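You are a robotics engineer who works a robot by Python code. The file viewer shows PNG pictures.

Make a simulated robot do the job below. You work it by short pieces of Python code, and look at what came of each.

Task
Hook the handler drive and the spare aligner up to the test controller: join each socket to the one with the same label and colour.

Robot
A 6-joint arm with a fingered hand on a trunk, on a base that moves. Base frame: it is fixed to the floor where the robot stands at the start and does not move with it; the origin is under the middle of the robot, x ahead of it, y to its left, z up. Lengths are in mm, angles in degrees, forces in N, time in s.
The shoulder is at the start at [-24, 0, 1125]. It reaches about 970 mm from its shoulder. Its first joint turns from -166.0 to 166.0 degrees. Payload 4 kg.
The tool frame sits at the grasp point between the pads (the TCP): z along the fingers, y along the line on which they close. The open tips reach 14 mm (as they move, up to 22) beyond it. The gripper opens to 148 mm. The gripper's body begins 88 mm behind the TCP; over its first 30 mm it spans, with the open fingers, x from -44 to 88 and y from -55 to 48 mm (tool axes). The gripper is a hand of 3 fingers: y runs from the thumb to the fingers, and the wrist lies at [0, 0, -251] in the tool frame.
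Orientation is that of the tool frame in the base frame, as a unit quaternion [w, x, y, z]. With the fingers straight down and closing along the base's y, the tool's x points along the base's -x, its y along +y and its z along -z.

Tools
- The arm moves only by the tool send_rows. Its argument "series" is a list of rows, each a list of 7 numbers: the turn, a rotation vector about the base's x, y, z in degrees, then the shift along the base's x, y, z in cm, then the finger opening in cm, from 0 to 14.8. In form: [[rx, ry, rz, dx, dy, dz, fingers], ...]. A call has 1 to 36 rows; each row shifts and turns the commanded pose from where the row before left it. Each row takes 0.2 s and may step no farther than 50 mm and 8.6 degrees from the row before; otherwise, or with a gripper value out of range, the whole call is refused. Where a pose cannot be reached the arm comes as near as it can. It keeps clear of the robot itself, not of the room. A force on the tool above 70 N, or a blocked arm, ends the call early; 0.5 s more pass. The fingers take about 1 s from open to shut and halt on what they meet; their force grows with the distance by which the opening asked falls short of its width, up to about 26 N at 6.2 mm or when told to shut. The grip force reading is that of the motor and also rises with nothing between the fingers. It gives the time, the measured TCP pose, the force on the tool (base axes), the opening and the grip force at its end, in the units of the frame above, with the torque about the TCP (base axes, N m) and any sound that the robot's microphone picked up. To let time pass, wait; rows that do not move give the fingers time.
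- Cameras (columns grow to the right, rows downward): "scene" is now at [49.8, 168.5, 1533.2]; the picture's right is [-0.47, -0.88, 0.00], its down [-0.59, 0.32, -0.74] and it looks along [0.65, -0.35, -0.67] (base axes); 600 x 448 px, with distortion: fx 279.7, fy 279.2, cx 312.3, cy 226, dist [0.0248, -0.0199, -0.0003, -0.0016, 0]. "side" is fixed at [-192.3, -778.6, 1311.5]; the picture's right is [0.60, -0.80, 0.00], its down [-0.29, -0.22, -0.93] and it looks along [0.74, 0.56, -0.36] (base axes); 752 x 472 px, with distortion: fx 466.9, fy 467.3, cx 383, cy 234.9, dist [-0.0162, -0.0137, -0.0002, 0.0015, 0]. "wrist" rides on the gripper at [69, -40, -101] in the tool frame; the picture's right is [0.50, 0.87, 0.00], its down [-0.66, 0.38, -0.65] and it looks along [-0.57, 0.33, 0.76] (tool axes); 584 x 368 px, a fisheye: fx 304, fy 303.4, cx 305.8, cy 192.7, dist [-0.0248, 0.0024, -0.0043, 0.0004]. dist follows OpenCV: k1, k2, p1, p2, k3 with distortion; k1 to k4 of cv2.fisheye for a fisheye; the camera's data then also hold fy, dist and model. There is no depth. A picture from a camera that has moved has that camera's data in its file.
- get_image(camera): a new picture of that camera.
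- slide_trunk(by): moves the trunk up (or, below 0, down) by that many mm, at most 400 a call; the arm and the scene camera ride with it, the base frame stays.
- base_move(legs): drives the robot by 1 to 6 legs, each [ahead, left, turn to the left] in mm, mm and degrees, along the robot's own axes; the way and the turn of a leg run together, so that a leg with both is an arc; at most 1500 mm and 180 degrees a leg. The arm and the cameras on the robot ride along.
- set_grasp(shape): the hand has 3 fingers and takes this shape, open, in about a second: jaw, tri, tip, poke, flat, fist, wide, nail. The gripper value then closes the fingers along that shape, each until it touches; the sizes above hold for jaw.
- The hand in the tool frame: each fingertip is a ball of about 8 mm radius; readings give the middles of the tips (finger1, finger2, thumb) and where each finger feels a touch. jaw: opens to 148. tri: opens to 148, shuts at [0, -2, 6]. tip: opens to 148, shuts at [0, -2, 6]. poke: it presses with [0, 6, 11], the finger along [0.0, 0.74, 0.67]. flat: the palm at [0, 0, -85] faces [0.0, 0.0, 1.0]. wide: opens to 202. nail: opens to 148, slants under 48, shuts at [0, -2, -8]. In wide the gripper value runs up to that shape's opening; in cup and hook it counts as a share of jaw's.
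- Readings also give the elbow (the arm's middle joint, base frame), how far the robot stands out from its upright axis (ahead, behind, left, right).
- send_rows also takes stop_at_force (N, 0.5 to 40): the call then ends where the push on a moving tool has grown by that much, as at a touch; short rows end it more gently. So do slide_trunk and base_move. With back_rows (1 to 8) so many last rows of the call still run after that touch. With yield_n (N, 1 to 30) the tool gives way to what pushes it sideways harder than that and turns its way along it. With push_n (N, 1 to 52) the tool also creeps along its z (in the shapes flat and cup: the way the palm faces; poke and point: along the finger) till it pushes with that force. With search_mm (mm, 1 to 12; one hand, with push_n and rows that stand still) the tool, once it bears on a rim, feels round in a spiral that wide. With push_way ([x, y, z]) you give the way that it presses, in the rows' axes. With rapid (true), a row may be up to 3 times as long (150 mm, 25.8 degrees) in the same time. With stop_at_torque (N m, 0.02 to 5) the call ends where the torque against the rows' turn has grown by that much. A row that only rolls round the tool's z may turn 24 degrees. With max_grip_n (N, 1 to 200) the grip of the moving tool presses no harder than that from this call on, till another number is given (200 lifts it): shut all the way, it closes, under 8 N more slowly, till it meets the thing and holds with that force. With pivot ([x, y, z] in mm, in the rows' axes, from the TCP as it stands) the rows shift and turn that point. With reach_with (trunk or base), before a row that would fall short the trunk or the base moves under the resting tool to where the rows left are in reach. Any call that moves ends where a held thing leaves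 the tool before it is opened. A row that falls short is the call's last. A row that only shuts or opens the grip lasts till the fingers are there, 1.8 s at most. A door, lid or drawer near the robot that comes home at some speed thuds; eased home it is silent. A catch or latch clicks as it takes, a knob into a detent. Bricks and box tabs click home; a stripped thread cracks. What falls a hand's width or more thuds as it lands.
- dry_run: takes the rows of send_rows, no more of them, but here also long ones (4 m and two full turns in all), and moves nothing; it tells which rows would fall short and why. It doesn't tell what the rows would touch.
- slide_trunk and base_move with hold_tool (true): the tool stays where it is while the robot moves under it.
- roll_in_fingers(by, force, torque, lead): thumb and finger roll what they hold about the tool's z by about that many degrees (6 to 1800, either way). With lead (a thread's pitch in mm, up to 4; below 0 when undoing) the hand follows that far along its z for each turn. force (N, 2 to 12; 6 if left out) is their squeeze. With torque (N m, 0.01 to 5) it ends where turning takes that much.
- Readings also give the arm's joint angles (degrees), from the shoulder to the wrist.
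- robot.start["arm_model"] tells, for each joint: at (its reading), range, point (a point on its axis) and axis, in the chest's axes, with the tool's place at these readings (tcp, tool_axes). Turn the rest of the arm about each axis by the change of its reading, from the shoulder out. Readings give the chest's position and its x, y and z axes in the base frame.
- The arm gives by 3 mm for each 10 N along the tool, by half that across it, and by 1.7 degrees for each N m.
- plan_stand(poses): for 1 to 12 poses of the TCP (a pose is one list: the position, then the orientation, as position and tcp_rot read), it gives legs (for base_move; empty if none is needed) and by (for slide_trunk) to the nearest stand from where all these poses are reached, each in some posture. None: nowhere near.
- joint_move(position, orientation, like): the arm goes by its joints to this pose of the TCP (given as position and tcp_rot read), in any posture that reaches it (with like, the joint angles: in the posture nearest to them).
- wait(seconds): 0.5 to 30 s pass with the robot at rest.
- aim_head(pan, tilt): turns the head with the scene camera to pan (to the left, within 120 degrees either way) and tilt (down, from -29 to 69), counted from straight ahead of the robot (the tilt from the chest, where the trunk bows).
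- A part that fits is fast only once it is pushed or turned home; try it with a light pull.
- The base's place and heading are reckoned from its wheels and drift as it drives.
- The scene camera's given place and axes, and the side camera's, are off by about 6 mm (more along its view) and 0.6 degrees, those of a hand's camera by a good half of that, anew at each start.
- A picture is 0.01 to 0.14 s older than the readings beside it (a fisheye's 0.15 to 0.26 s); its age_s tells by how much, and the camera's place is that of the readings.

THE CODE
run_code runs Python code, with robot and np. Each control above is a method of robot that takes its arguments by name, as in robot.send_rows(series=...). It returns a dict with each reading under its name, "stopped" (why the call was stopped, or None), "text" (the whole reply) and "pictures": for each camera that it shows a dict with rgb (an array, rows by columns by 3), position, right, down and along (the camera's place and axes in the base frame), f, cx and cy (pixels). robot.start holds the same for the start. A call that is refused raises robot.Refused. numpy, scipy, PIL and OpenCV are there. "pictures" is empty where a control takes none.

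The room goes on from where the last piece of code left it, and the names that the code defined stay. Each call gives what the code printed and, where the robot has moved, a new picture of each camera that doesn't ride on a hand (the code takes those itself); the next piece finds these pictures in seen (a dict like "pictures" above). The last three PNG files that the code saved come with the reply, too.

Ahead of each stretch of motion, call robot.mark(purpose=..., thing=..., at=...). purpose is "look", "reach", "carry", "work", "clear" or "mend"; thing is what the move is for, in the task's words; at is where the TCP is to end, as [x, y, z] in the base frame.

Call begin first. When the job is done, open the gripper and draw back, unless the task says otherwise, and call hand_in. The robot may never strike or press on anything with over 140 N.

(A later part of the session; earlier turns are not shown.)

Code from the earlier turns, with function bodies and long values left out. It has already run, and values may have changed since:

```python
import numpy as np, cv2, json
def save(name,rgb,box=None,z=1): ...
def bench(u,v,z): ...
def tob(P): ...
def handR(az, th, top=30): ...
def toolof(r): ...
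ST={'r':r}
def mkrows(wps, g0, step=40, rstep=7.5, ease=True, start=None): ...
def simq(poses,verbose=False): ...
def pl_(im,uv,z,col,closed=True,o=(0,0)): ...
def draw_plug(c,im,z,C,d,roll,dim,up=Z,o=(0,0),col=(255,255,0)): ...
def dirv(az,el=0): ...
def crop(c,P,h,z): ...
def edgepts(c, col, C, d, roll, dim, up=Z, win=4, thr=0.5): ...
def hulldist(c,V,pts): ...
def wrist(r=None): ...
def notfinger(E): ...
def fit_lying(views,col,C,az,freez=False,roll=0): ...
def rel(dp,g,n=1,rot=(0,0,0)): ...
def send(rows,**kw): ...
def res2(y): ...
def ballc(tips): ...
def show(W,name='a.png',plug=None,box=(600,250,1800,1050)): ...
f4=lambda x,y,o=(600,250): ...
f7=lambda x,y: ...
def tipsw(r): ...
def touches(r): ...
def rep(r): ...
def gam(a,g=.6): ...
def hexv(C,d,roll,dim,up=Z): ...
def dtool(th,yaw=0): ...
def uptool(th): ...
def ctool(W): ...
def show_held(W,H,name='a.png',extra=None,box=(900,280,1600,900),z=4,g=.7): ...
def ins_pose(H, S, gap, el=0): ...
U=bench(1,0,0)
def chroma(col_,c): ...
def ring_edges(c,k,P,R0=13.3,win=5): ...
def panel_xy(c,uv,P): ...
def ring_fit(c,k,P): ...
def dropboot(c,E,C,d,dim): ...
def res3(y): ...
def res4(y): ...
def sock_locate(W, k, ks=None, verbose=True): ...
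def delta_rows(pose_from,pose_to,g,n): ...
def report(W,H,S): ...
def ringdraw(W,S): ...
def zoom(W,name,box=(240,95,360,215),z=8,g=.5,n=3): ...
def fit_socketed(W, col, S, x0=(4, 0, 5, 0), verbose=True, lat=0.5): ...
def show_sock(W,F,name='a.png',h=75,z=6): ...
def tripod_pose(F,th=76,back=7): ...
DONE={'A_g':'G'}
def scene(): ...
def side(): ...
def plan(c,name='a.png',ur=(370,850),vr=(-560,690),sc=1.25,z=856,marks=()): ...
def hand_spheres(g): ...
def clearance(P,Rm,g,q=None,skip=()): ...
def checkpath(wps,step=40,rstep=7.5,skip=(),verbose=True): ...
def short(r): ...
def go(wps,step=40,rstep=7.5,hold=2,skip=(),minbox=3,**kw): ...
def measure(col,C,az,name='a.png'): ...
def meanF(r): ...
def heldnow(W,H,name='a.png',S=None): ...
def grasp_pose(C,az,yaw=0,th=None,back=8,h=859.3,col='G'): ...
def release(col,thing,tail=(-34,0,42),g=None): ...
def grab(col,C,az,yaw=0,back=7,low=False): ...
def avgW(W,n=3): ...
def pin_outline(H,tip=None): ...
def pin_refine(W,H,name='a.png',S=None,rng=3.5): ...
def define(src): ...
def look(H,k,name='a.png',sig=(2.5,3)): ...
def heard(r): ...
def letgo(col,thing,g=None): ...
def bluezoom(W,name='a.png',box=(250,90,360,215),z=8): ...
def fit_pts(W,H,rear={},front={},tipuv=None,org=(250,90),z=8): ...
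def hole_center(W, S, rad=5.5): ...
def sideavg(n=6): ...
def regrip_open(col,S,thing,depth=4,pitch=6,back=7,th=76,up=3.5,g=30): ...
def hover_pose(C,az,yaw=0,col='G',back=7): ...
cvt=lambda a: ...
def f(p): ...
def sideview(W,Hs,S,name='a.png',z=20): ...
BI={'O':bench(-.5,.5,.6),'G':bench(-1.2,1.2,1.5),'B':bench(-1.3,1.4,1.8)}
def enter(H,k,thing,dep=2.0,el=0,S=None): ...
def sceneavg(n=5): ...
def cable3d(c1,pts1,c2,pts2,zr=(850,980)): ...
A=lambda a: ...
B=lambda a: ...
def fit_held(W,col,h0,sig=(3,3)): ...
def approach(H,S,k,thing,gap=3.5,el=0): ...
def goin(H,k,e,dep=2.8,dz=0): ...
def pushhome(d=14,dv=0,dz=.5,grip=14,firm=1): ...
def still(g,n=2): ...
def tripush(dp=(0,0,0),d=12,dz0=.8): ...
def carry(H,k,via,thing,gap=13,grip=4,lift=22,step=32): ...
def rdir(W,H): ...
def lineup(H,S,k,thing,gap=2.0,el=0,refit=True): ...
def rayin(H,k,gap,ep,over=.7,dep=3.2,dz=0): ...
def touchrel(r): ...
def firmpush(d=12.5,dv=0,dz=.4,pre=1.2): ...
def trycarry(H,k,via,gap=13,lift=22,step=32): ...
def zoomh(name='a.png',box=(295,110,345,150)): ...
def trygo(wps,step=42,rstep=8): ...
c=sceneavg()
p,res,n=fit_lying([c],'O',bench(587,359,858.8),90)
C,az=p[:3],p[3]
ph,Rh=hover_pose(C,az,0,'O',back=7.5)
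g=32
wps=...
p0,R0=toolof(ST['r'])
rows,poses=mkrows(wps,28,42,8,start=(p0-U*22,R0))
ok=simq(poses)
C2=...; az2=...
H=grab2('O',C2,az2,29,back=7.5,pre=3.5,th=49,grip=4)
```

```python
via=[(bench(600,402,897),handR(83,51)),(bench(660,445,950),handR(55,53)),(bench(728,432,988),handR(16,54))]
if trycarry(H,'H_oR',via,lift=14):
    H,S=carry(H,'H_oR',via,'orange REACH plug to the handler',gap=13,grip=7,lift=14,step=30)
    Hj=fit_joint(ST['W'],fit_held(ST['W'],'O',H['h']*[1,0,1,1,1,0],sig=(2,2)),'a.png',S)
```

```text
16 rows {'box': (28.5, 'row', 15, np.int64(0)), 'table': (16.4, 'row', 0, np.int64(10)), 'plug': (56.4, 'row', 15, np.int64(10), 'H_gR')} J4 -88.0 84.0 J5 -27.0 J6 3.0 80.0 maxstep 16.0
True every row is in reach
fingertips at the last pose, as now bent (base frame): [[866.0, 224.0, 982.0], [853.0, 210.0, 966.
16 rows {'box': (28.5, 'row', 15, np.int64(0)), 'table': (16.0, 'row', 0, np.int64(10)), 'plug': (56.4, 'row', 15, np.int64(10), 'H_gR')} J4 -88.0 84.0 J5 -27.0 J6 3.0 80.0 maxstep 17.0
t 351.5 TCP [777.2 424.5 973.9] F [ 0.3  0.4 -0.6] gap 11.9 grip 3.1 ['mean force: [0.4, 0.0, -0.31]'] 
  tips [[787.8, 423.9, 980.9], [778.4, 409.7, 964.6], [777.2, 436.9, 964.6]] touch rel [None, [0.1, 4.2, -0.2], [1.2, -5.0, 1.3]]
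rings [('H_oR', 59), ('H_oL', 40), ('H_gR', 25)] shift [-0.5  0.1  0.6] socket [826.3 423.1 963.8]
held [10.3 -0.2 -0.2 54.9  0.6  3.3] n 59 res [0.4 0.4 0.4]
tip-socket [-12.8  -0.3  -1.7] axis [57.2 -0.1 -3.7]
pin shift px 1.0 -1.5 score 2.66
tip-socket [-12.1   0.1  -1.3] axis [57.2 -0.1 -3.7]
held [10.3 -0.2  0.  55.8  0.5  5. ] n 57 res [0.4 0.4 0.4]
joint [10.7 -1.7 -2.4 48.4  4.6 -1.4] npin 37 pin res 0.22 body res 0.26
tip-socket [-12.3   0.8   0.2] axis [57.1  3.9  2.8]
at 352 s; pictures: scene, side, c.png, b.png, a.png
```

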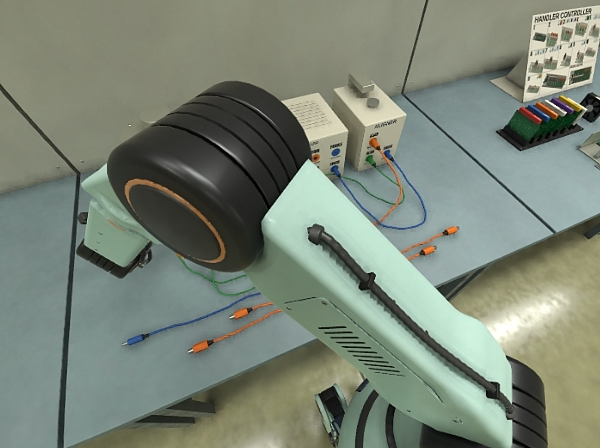

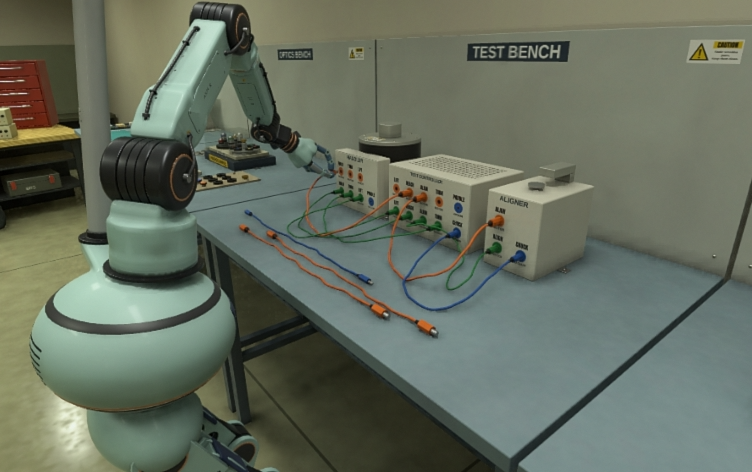

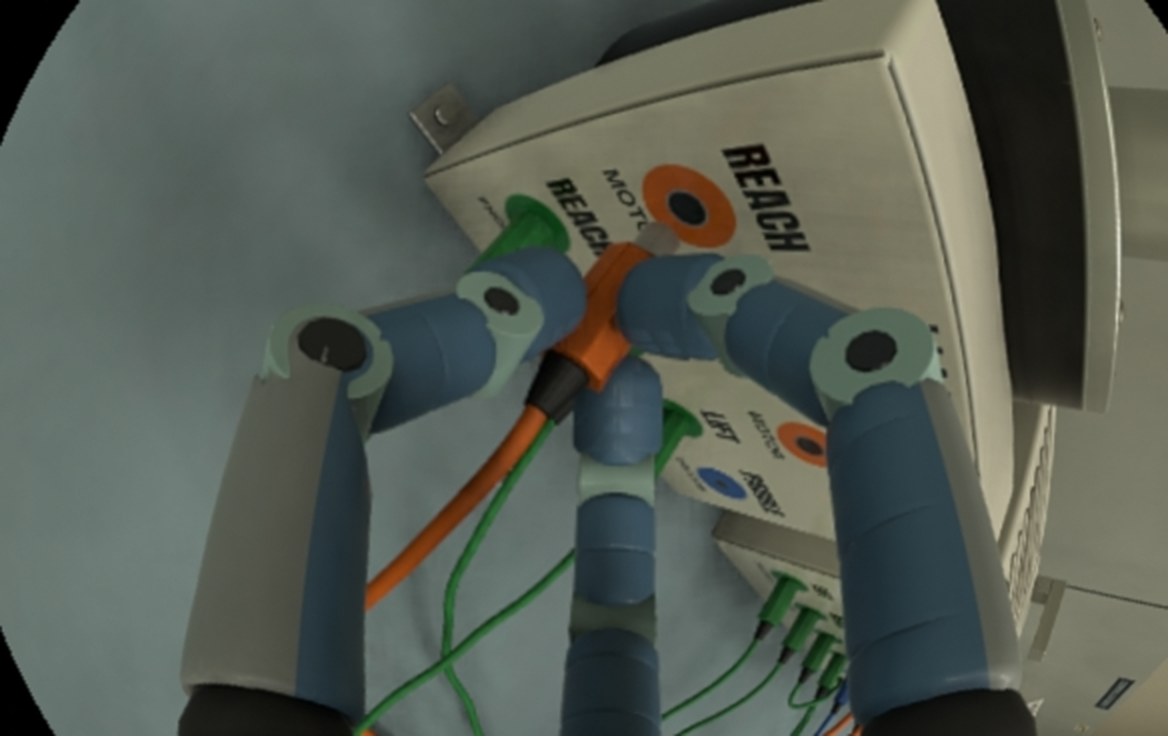

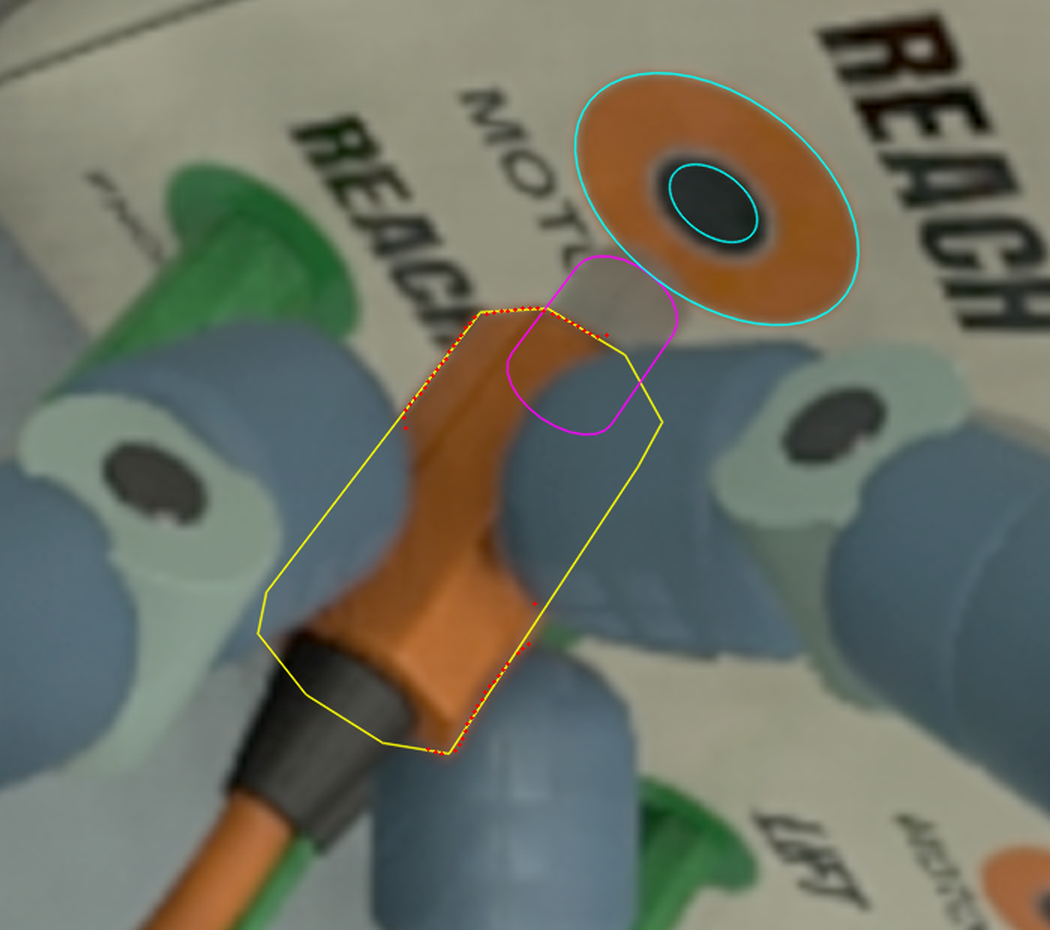

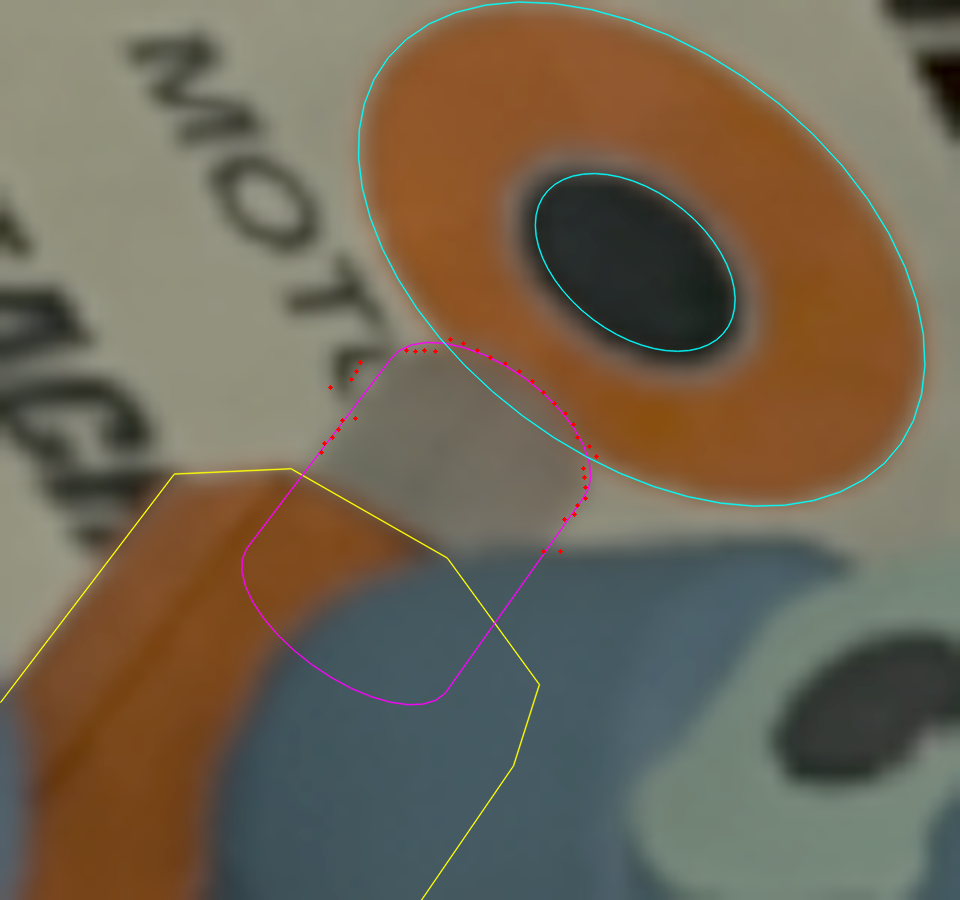

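```python
define('''
def fixS(W,S,k=.7):
    rd=S-W['position']; rd=rd/(rd@U); return S+rd*(826.8-S@U)*k
def approach2(H,S,k,thing,gap=4,el=1):
    col=H['col']; g=GSHUT[col]; W=ST['W']; S=fixS(W,S)
    robot.mark(purpose='work',thing=thing,at=[float(a) for a in ins_pose(H,S,-DIM[col][2])[0]])
    r=send(delta_rows(W['pose'],ins_pose(H,S+BI[col],gap,el),g,2)+still(g,2)); rep(r)
    W=avgW(wrist()); S=fixS(W,sock_locate(W,k)); ST.update(W=W,S=S); H0=dict(H); H=pin_refine(W,H0,'a.png',S=S,rng=2.5); report(W,H0,S); report(W,H,S)
    p_,R_=W['pose']; e=tob(p_+R_@H['tip']-S-BI[col]); print('err',e); c_=proj(W,S)[0].astype(int); zoomh('b.png',(c_[0]-28,c_[1]-16,c_[0]+22,c_[1]+24)); return H,S,e
''')
BI['O']=bench(0,0,0)
H,S,e=approach2(Hj,S,'H_oR','orange REACH plug into the handler',gap=4,el=2)
```

```text
t 352.6 TCP [785.9 426.5 976.8] F [ 0.3 -0.9 -1. ] gap 12.0 grip 2.9 ['mean force: [-0.64, -0.2, -0.22]'] 
  tips [[795.5, 424.9, 982.5], [786.4, 410.5, 968.6], [786.7, 438.9, 967.6]] touch rel [None, [0.1, 4.8, -2.0], [1.0, -6.4, 0.7]]
rings [('H_oR', 38), ('H_oL', 39)] shift [-0.1  0.8  1.4] socket [826.7 423.7 964.6]
pin shift px 0.5 0.0 score 1.49
tip-socket [-3.7  1.2  1.6] axis [57.3  0.3  2.2]
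tip-socket [-3.6  1.1  1.8] axis [57.3  0.3  2.2]
err [-3.6  1.1  1.8]
at 353 s; pictures: scene, side, a.png, b.png
```

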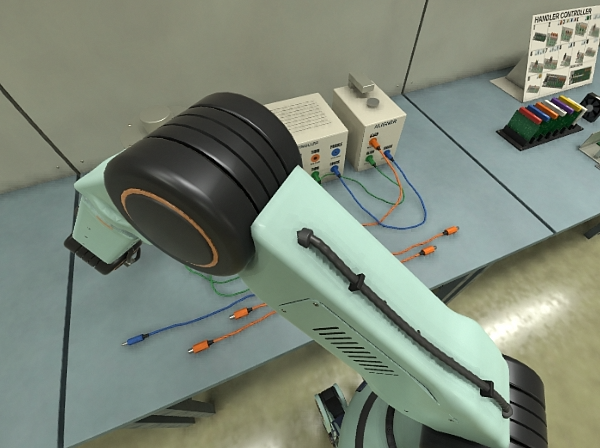

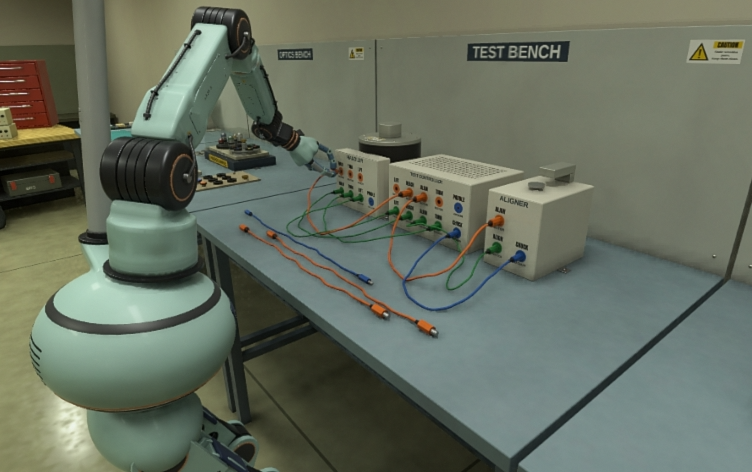

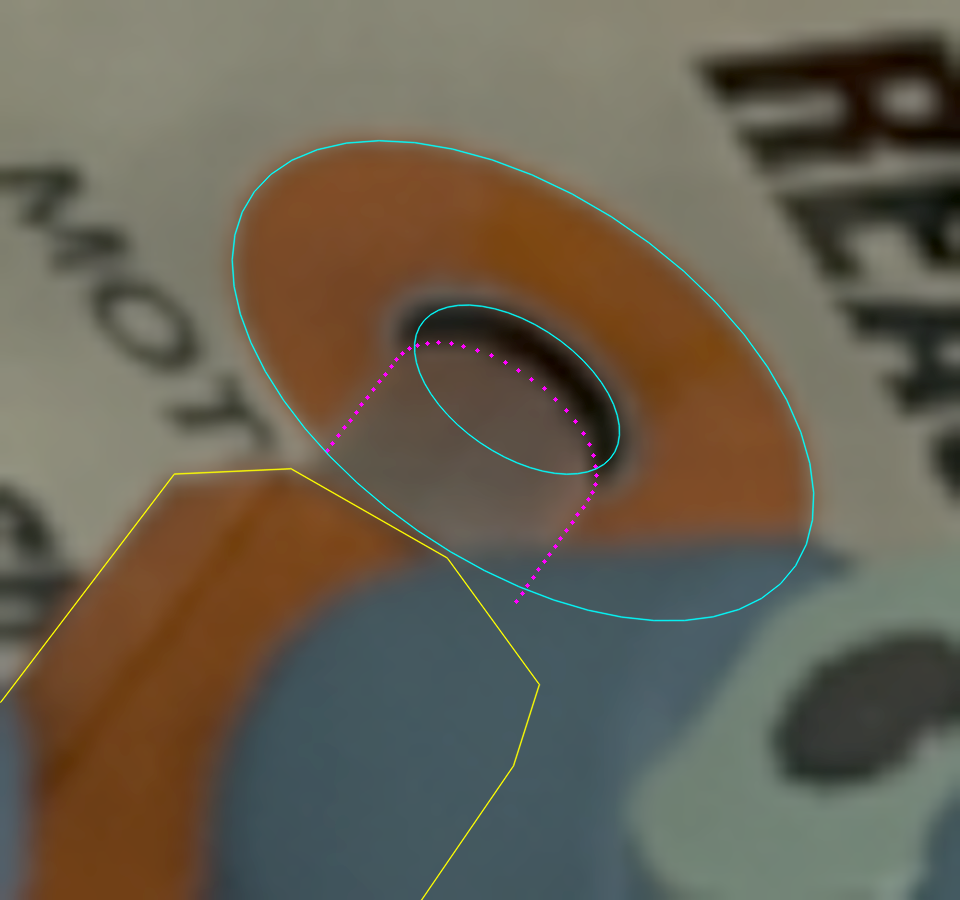

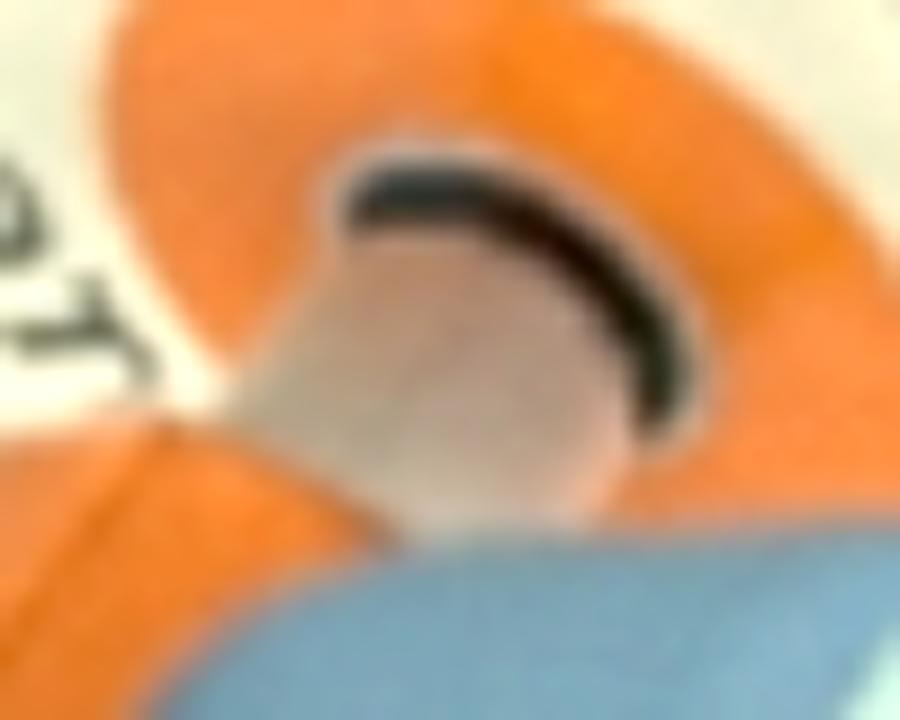

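```python
H,S=slidein(H,'H_oR',(-3.6,1.1,1.8),pre=1.1,over=1.0,dep=3.8)
overlay(ST['W'],'O',S,[(2.0,0,0)],'c.png',z=8,h=60)
```

```text
t 354.6 TCP [791.5 426.2 973.8] F [-1.9  1.  -0.6] gap 11.7 grip 3.0 ['mean force: [-1.27, 1.09, -0.02]'] 
  tips [[801.9, 425.0, 980.3], [792.0, 410.5, 965.2], [792.2, 438.6, 964.6]] touch rel [None, [-0.1, 6.0, -1.1], [1.8, -5.5, 0.1]]
F [-1.5  0.8 -0. ] ray [ 1.  -0.9 -1.2]
rings [('H_oR', 33), ('H_oT', 22), ('H_oL', 40)] shift [0.  1.7 2.1] socket [826.8 424.6 965.2]
held [10.2 -0.3 -1.9 49.1  3.1 -4.5] n 58 res [0.3 0.3 0.3]
tip-socket [ 1.5 -0.9 -0.8] axis [57.3 -1.1  1.5]
pin shift px -0.75 -0.75 score 0.72
tip-socket [ 1.6 -0.4 -1.1] axis [57.3 -1.1  1.5]
at 355 s; pictures: scene, side, b.png, a.png, c.png
```

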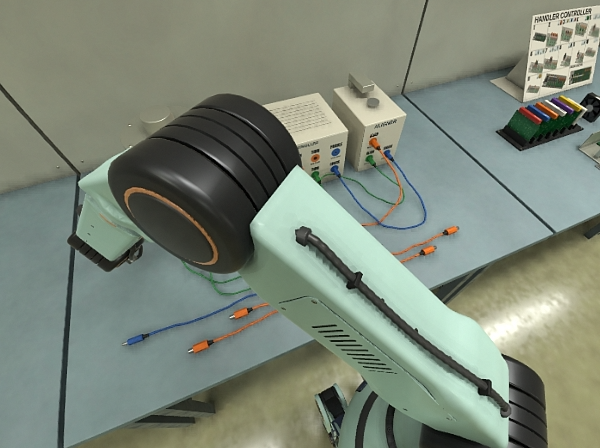

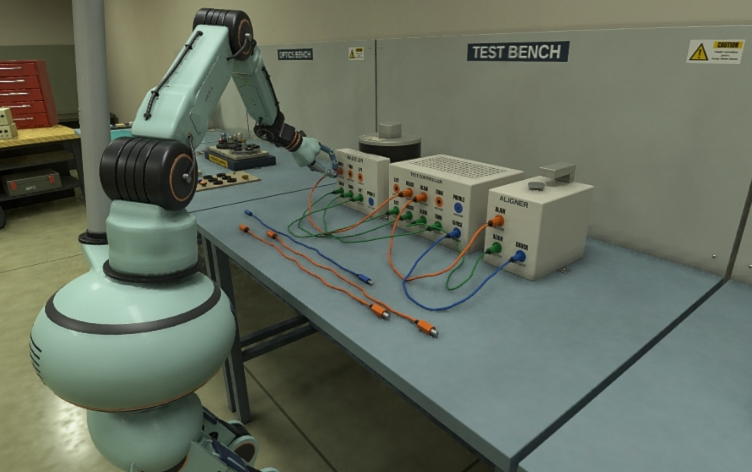

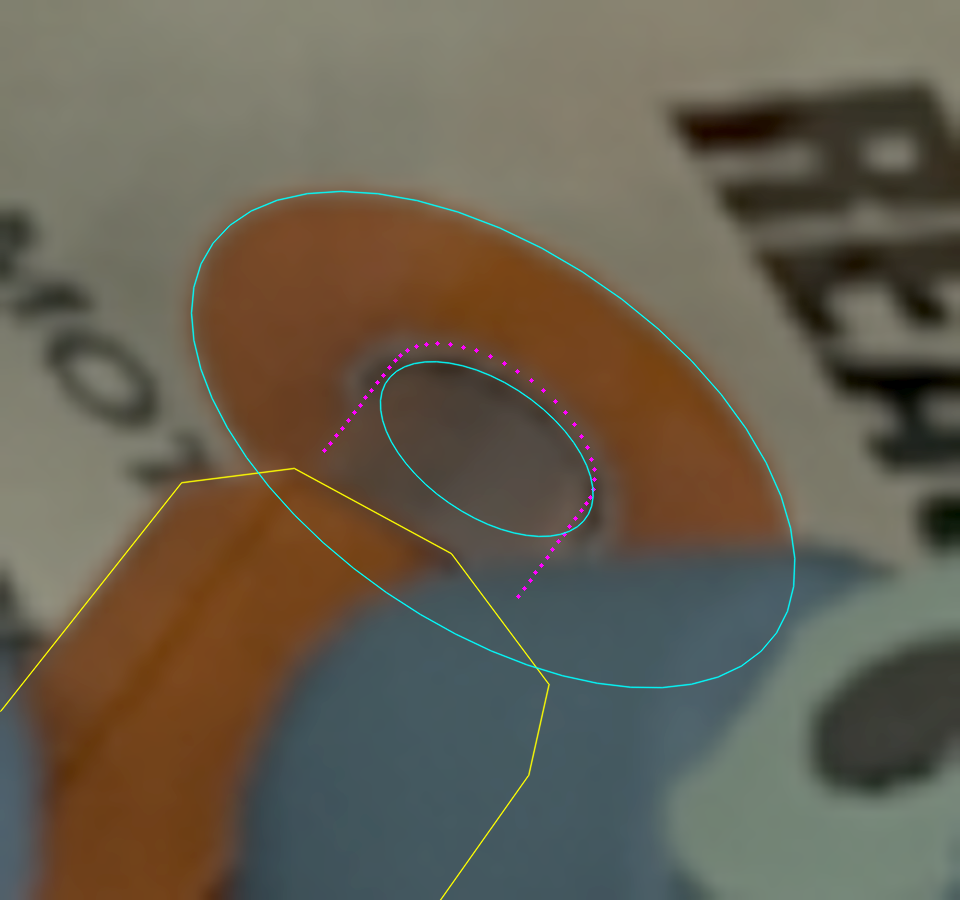

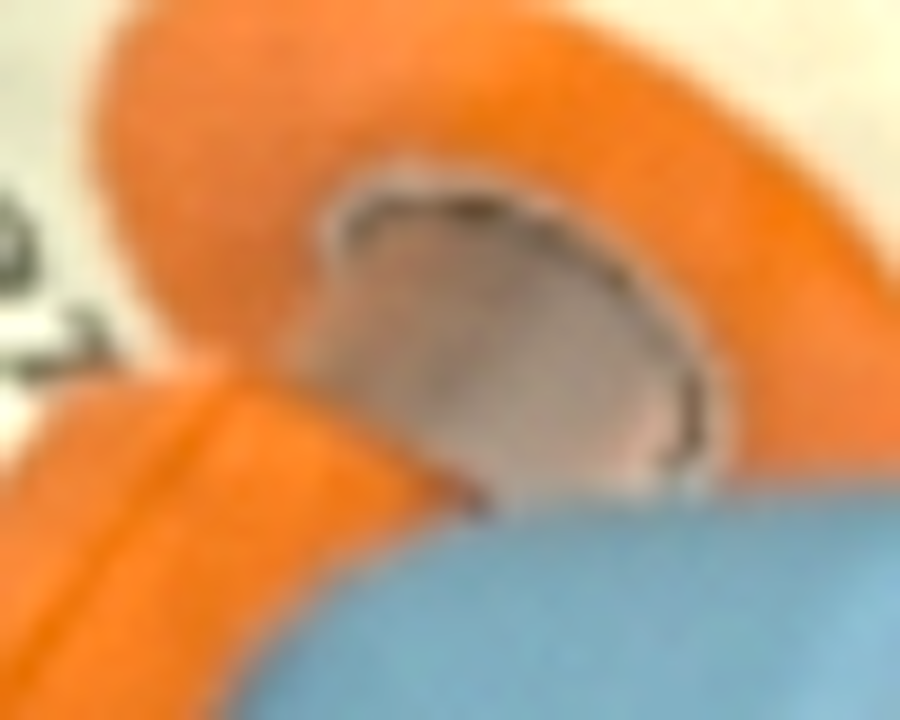

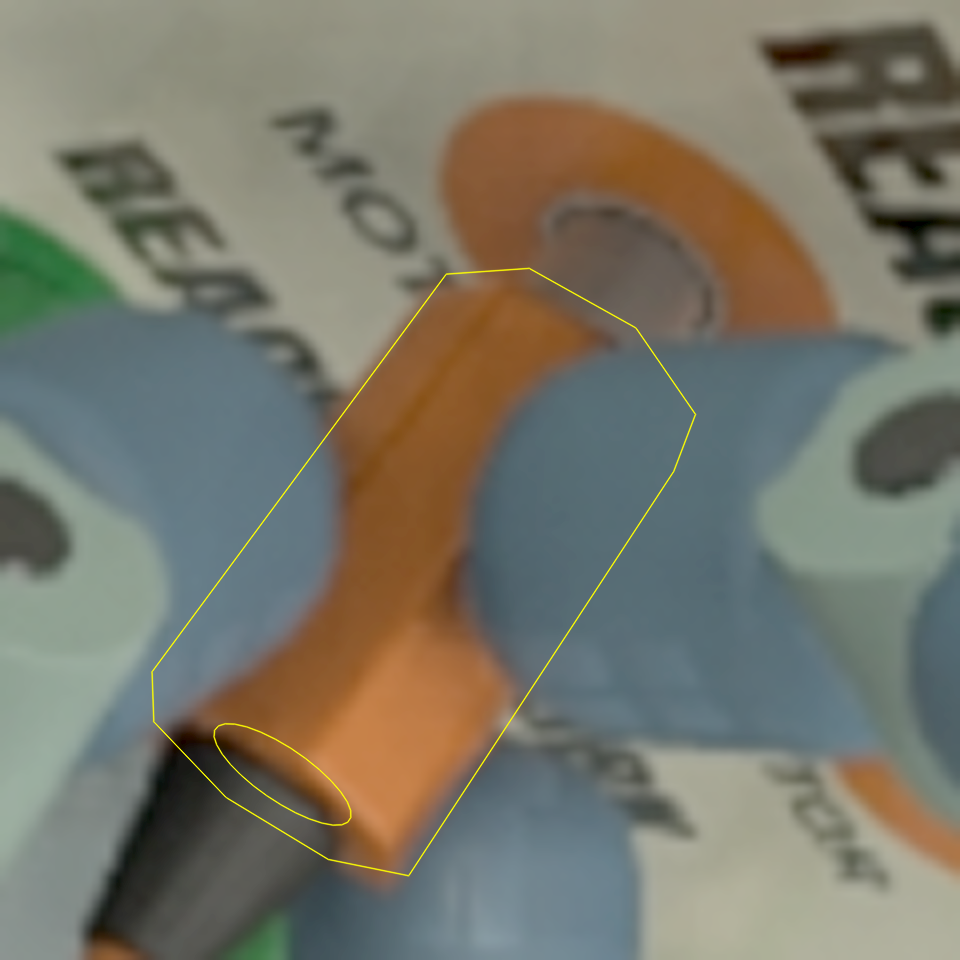

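```python
r=send(rel(bench(2.0,0,.2),0,1)+still(0,1)+rel(bench(14.2,0,0),0,7)+still(0,2),max_grip_n=14,stop_at_force=14); rep(r); print('F',tob(meanF(r)))
W=avgW(wrist()); ST['W']=W; zoom(W,'b.png',(240,90,370,215),7,.6)
```

```text
t 357.0 TCP [802.9 424.5 974.2] F [-14.5  -0.5   3.7] gap 12.1 grip 14.0 ['mean force: [-13.47, 3.36, 3.54]', 'heard: snap'] 
  tips [[810.2, 423.7, 979.8], [803.4, 410.0, 965.1], [804.7, 436.1, 965.2]] touch rel [[5.3, -1.3, -8.0], [-1.0, 4.9, -0.2], [-1.0, -4.8, 0.2]]
F [-13.9   0.    3.5]
at 357 s; pictures: scene, side, b.png
```

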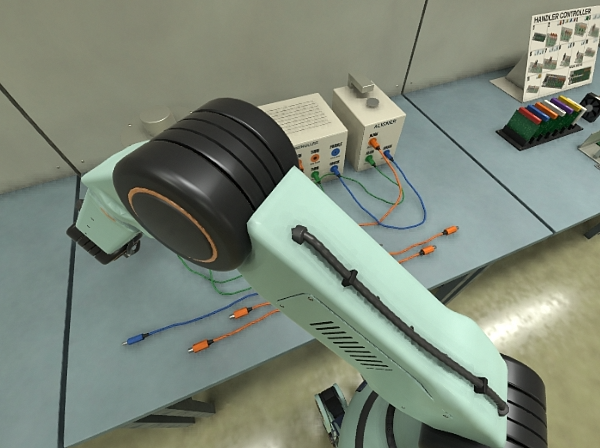

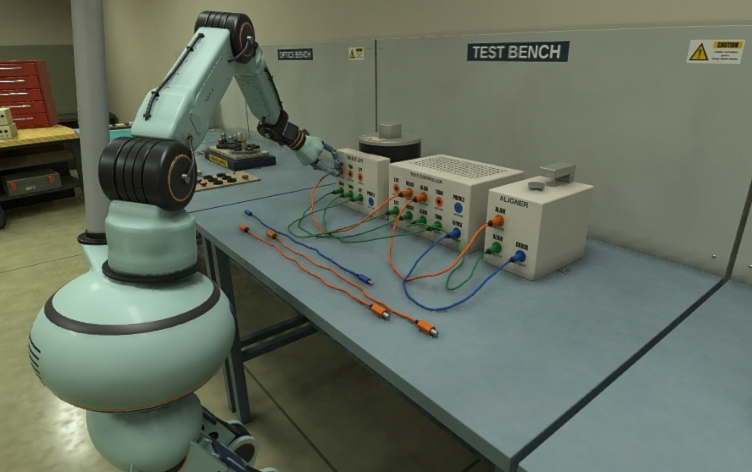

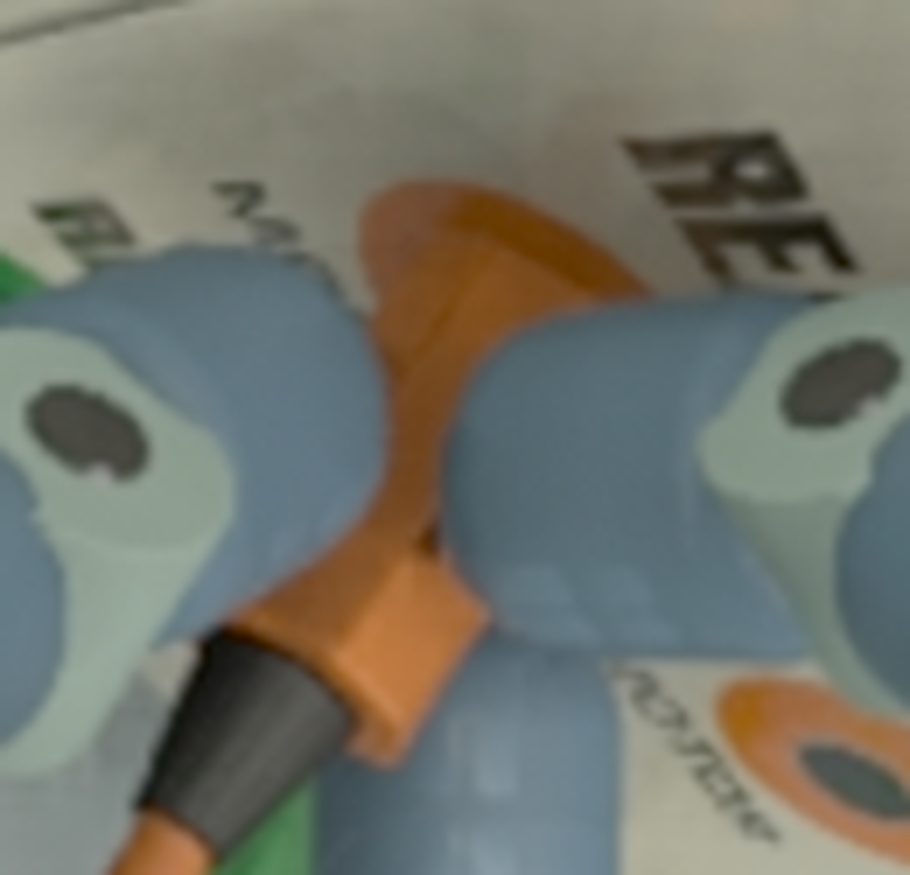

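```python
DONE['H_oR']='O'
c=sceneavg(); plan(c,'a.png'); s=sideavg(); save('b.png',cv2.resize(s['rgb'][160:340,220:460],None,fx=5,fy=5,interpolation=cv2.INTER_CUBIC))
p,res,n=fit_lying([c],'B',bench(547,533,856.7),90); print(tob(p[:3]),p[3],res,n); C,az=p[:3],p[3]
```

```text
[547.6 532.8 856.7] 90.4800714075444 0.1853425661341248 [28]
at 357 s; pictures: a.png, b.png
```

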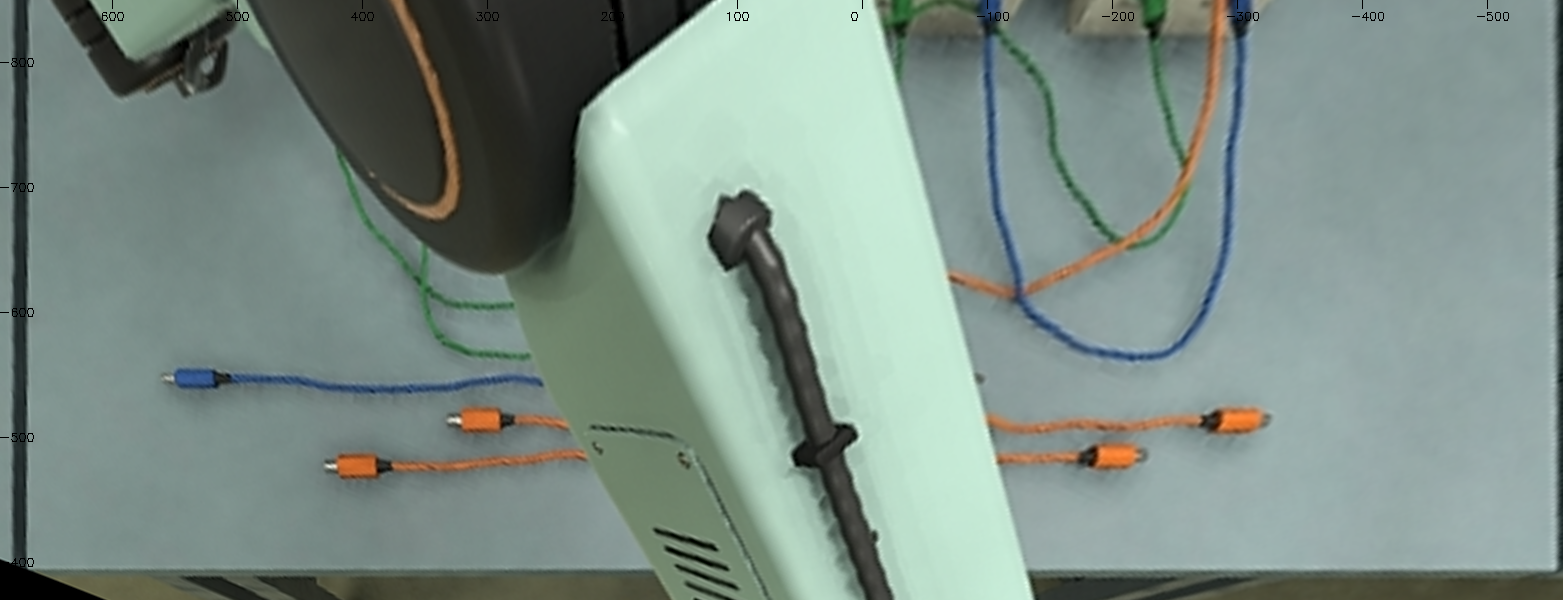

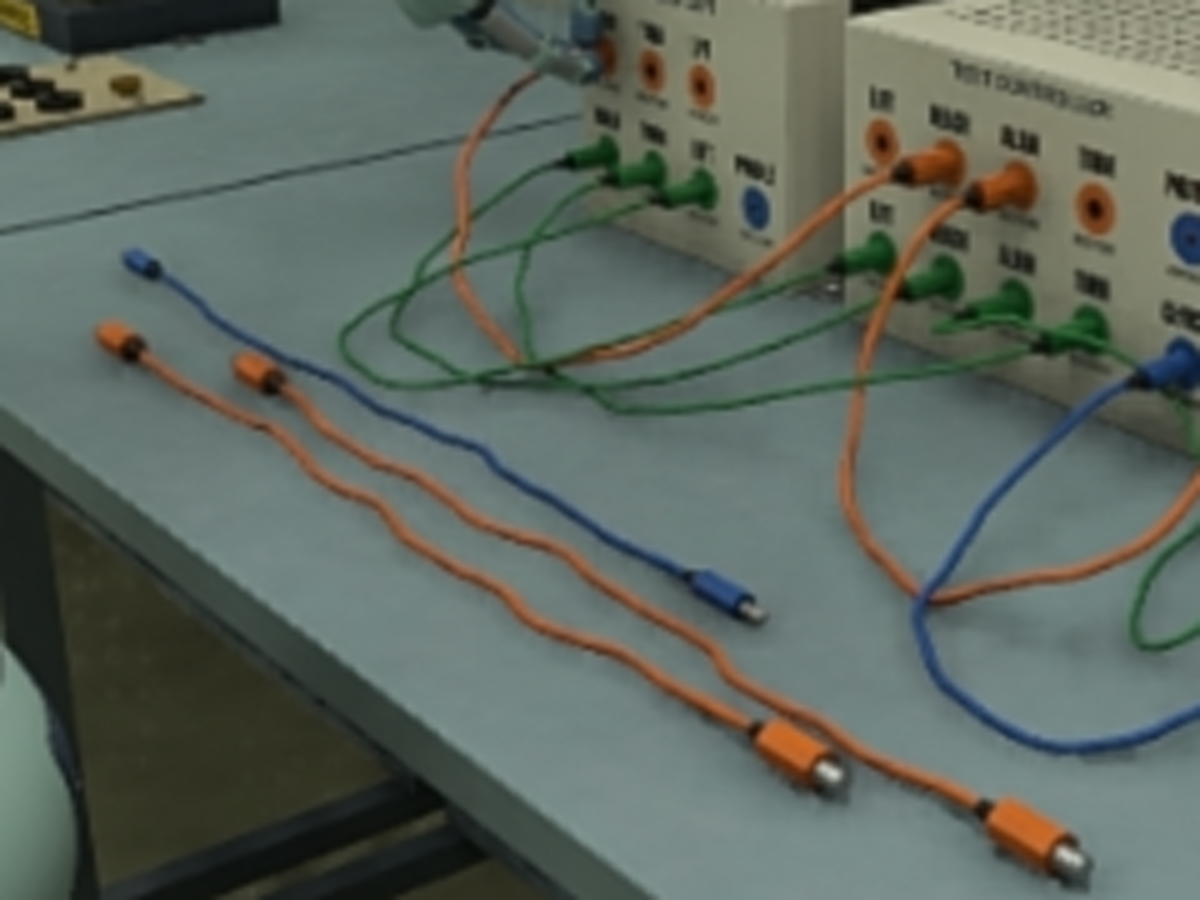

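```python
r=letgo('O','orange REACH plug at the handler'); rep(r)
ph,Rh=hover_pose(C,az,0,'B',back=8); g=28
robot.mark(purpose='reach',thing='left plug of the blue PADDLE lead',at=[float(a) for a in grasp_pose(C,az,0,back=8,col='B')[0]])
wps=[(bench(742,430,995),handR(4,53),g),(bench(655,452,985),handR(42,55),g),(bench(565,480,930),handR(84,55),g),(ph,Rh,g)]
if trygo(wps):
    r=go(wps,step=42,rstep=8); C2,az2=measure('B',C,az); az2=(az2+180)%360-180; save('c.png',ST['W']['rgb'],None,2)
    c=sceneavg(); plan(c,'b.png')
```

```text
t 358.3 TCP [784.8 425.3 974.3] F [ 0.4 -0.3 -0.2] gap 33.6 grip 0.1 [] 
  tips [[802.4, 423.5, 988.2], [779.9, 405.0, 960.8], [783.4, 447.2, 961.7]] touch rel [None, None, None]
True every row is in reach
fingertips at the last pose, as now be
14 rows {'box': (35.3, 'row', 0, np.int64(0)), 'table': (14.2, 'row', 13, np.int64(10)), 'plug': (16.8, 'row', 0, np.int64(10), 'H_oR')} J4 -70.0 85.0 J5 -29.0 J6 4.0 79.0 maxstep 17.0
t 361.6 TCP [547.8 502.3 888. ] F [-0.8 -0.3  0.5] gap 26.8 grip 0.1 ['mean force: [0.11, 0.22, -0.1]'] 
plug [546.6 534.2 856.7] 89.0 moved [-1.   1.3 -0. ] n 88 res 0.56
at 362 s; pictures: scene, side, a.png, c.png, b.png
```

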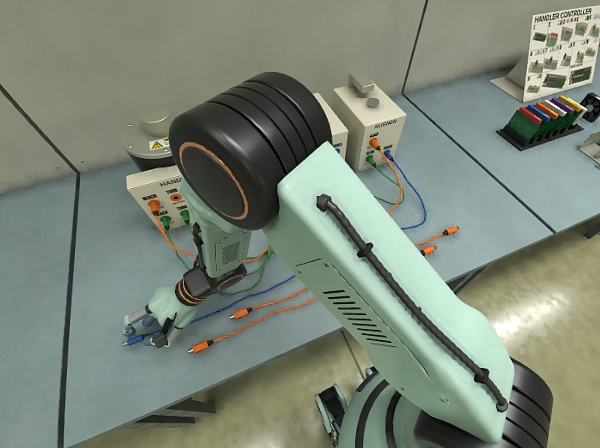

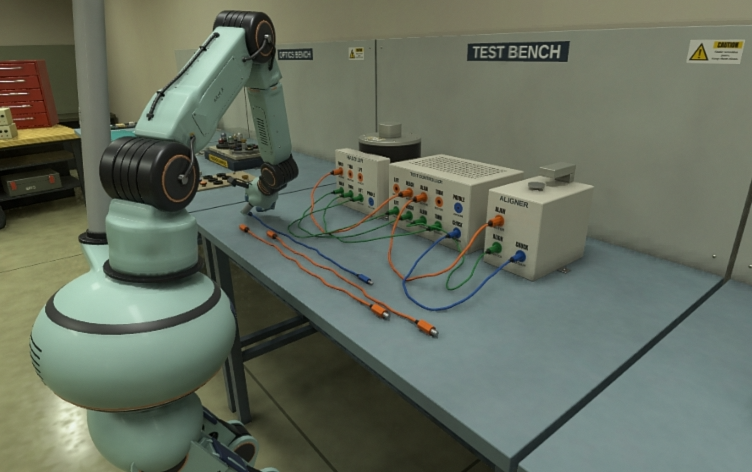

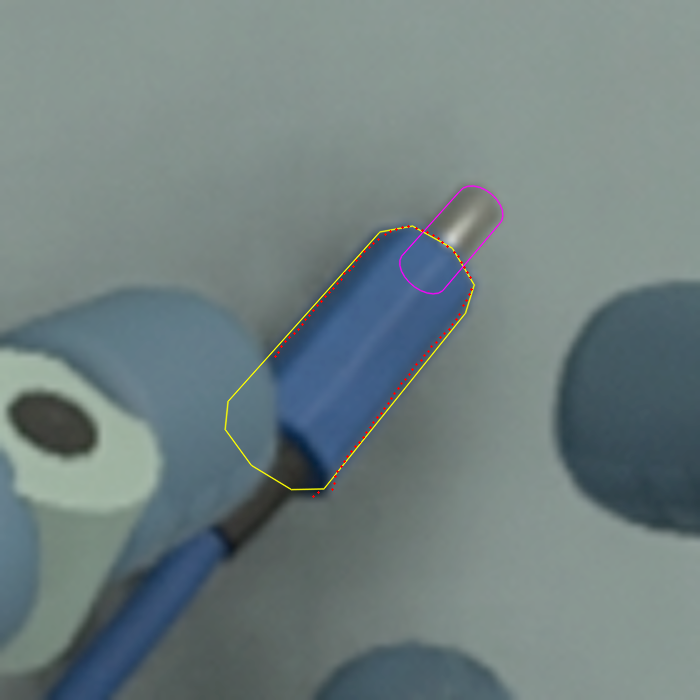

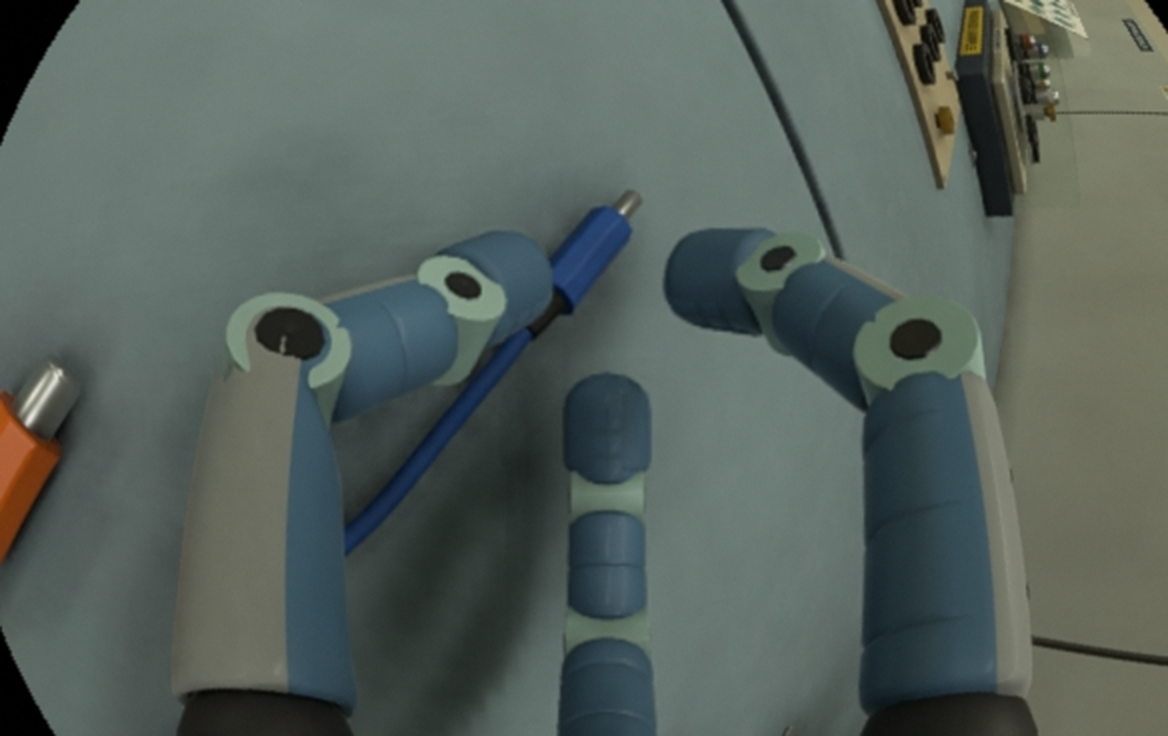

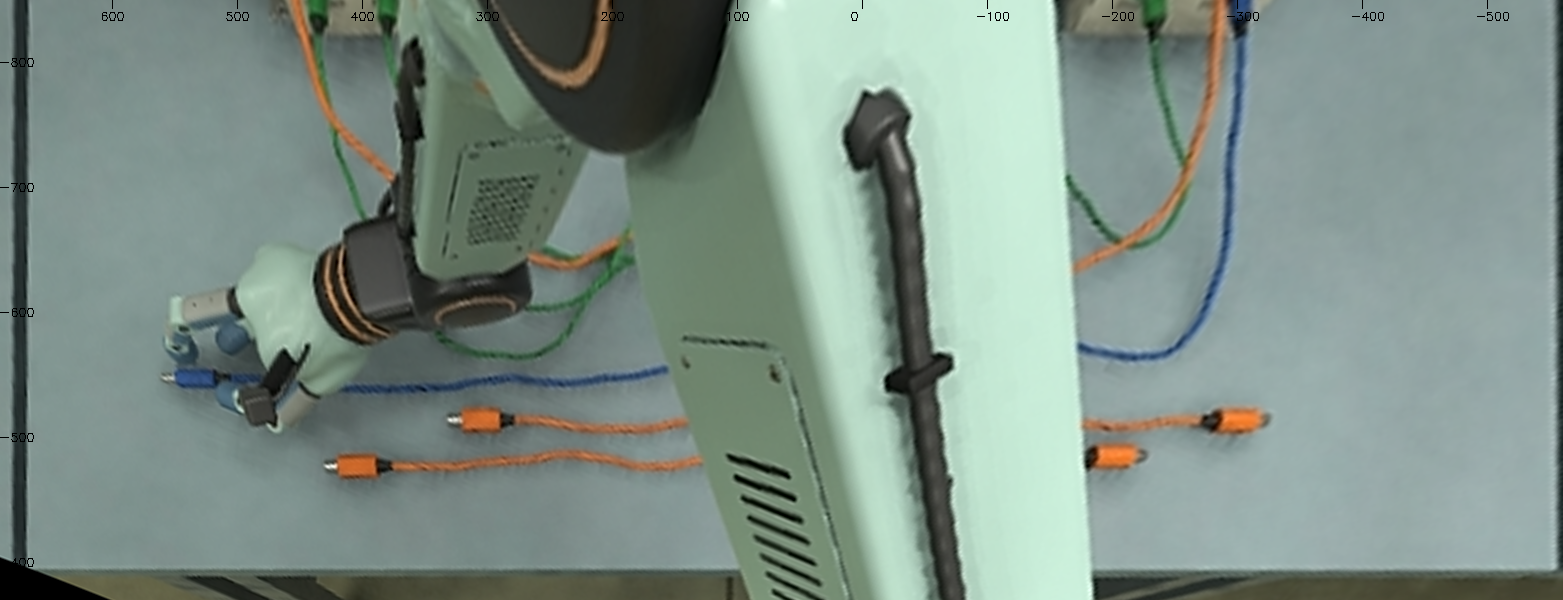

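```python
H=grab('B',C2,az2,0,back=7.5,pre=5)
bluezoom(avgW(wrist()),'b.png')
```

```text
t 363.1 TCP [546.3 529.2 870.2] F [-2.9  0.5  5.6] gap 27.6 grip 0.0 ['mean force: [-2.08, 1.21, 5.87]'] 
  tips [[547.0, 547.6, 885.6], [565.2, 528.0, 858.3], [527.9, 527.8, 858.3]] touch rel [None, [2.7, -0.8, -8.6], [0.9, 5.1, -9.6]]
t 364.2 TCP [545.9 528.3 868.8] F [-1.9 -1.3  3.2] gap 15.0 grip 3.0 ['mean force: [-2.2, -0.39, 2.93]'] 
  tips [[545.8, 538.1, 875.7], [558.1, 528.1, 861.2], [533.9, 528.4, 859.5]] touch rel [None, [-5.0, 0.3, -0.8], [3.6, 3.4, -5.5]]
held [ 7.8  0.  -3.1 55.1  3.3  7.1] n 46 res [0.5 0.5 0.5]
at 364 s; pictures: scene, side, a.png, c.png, b.png
```

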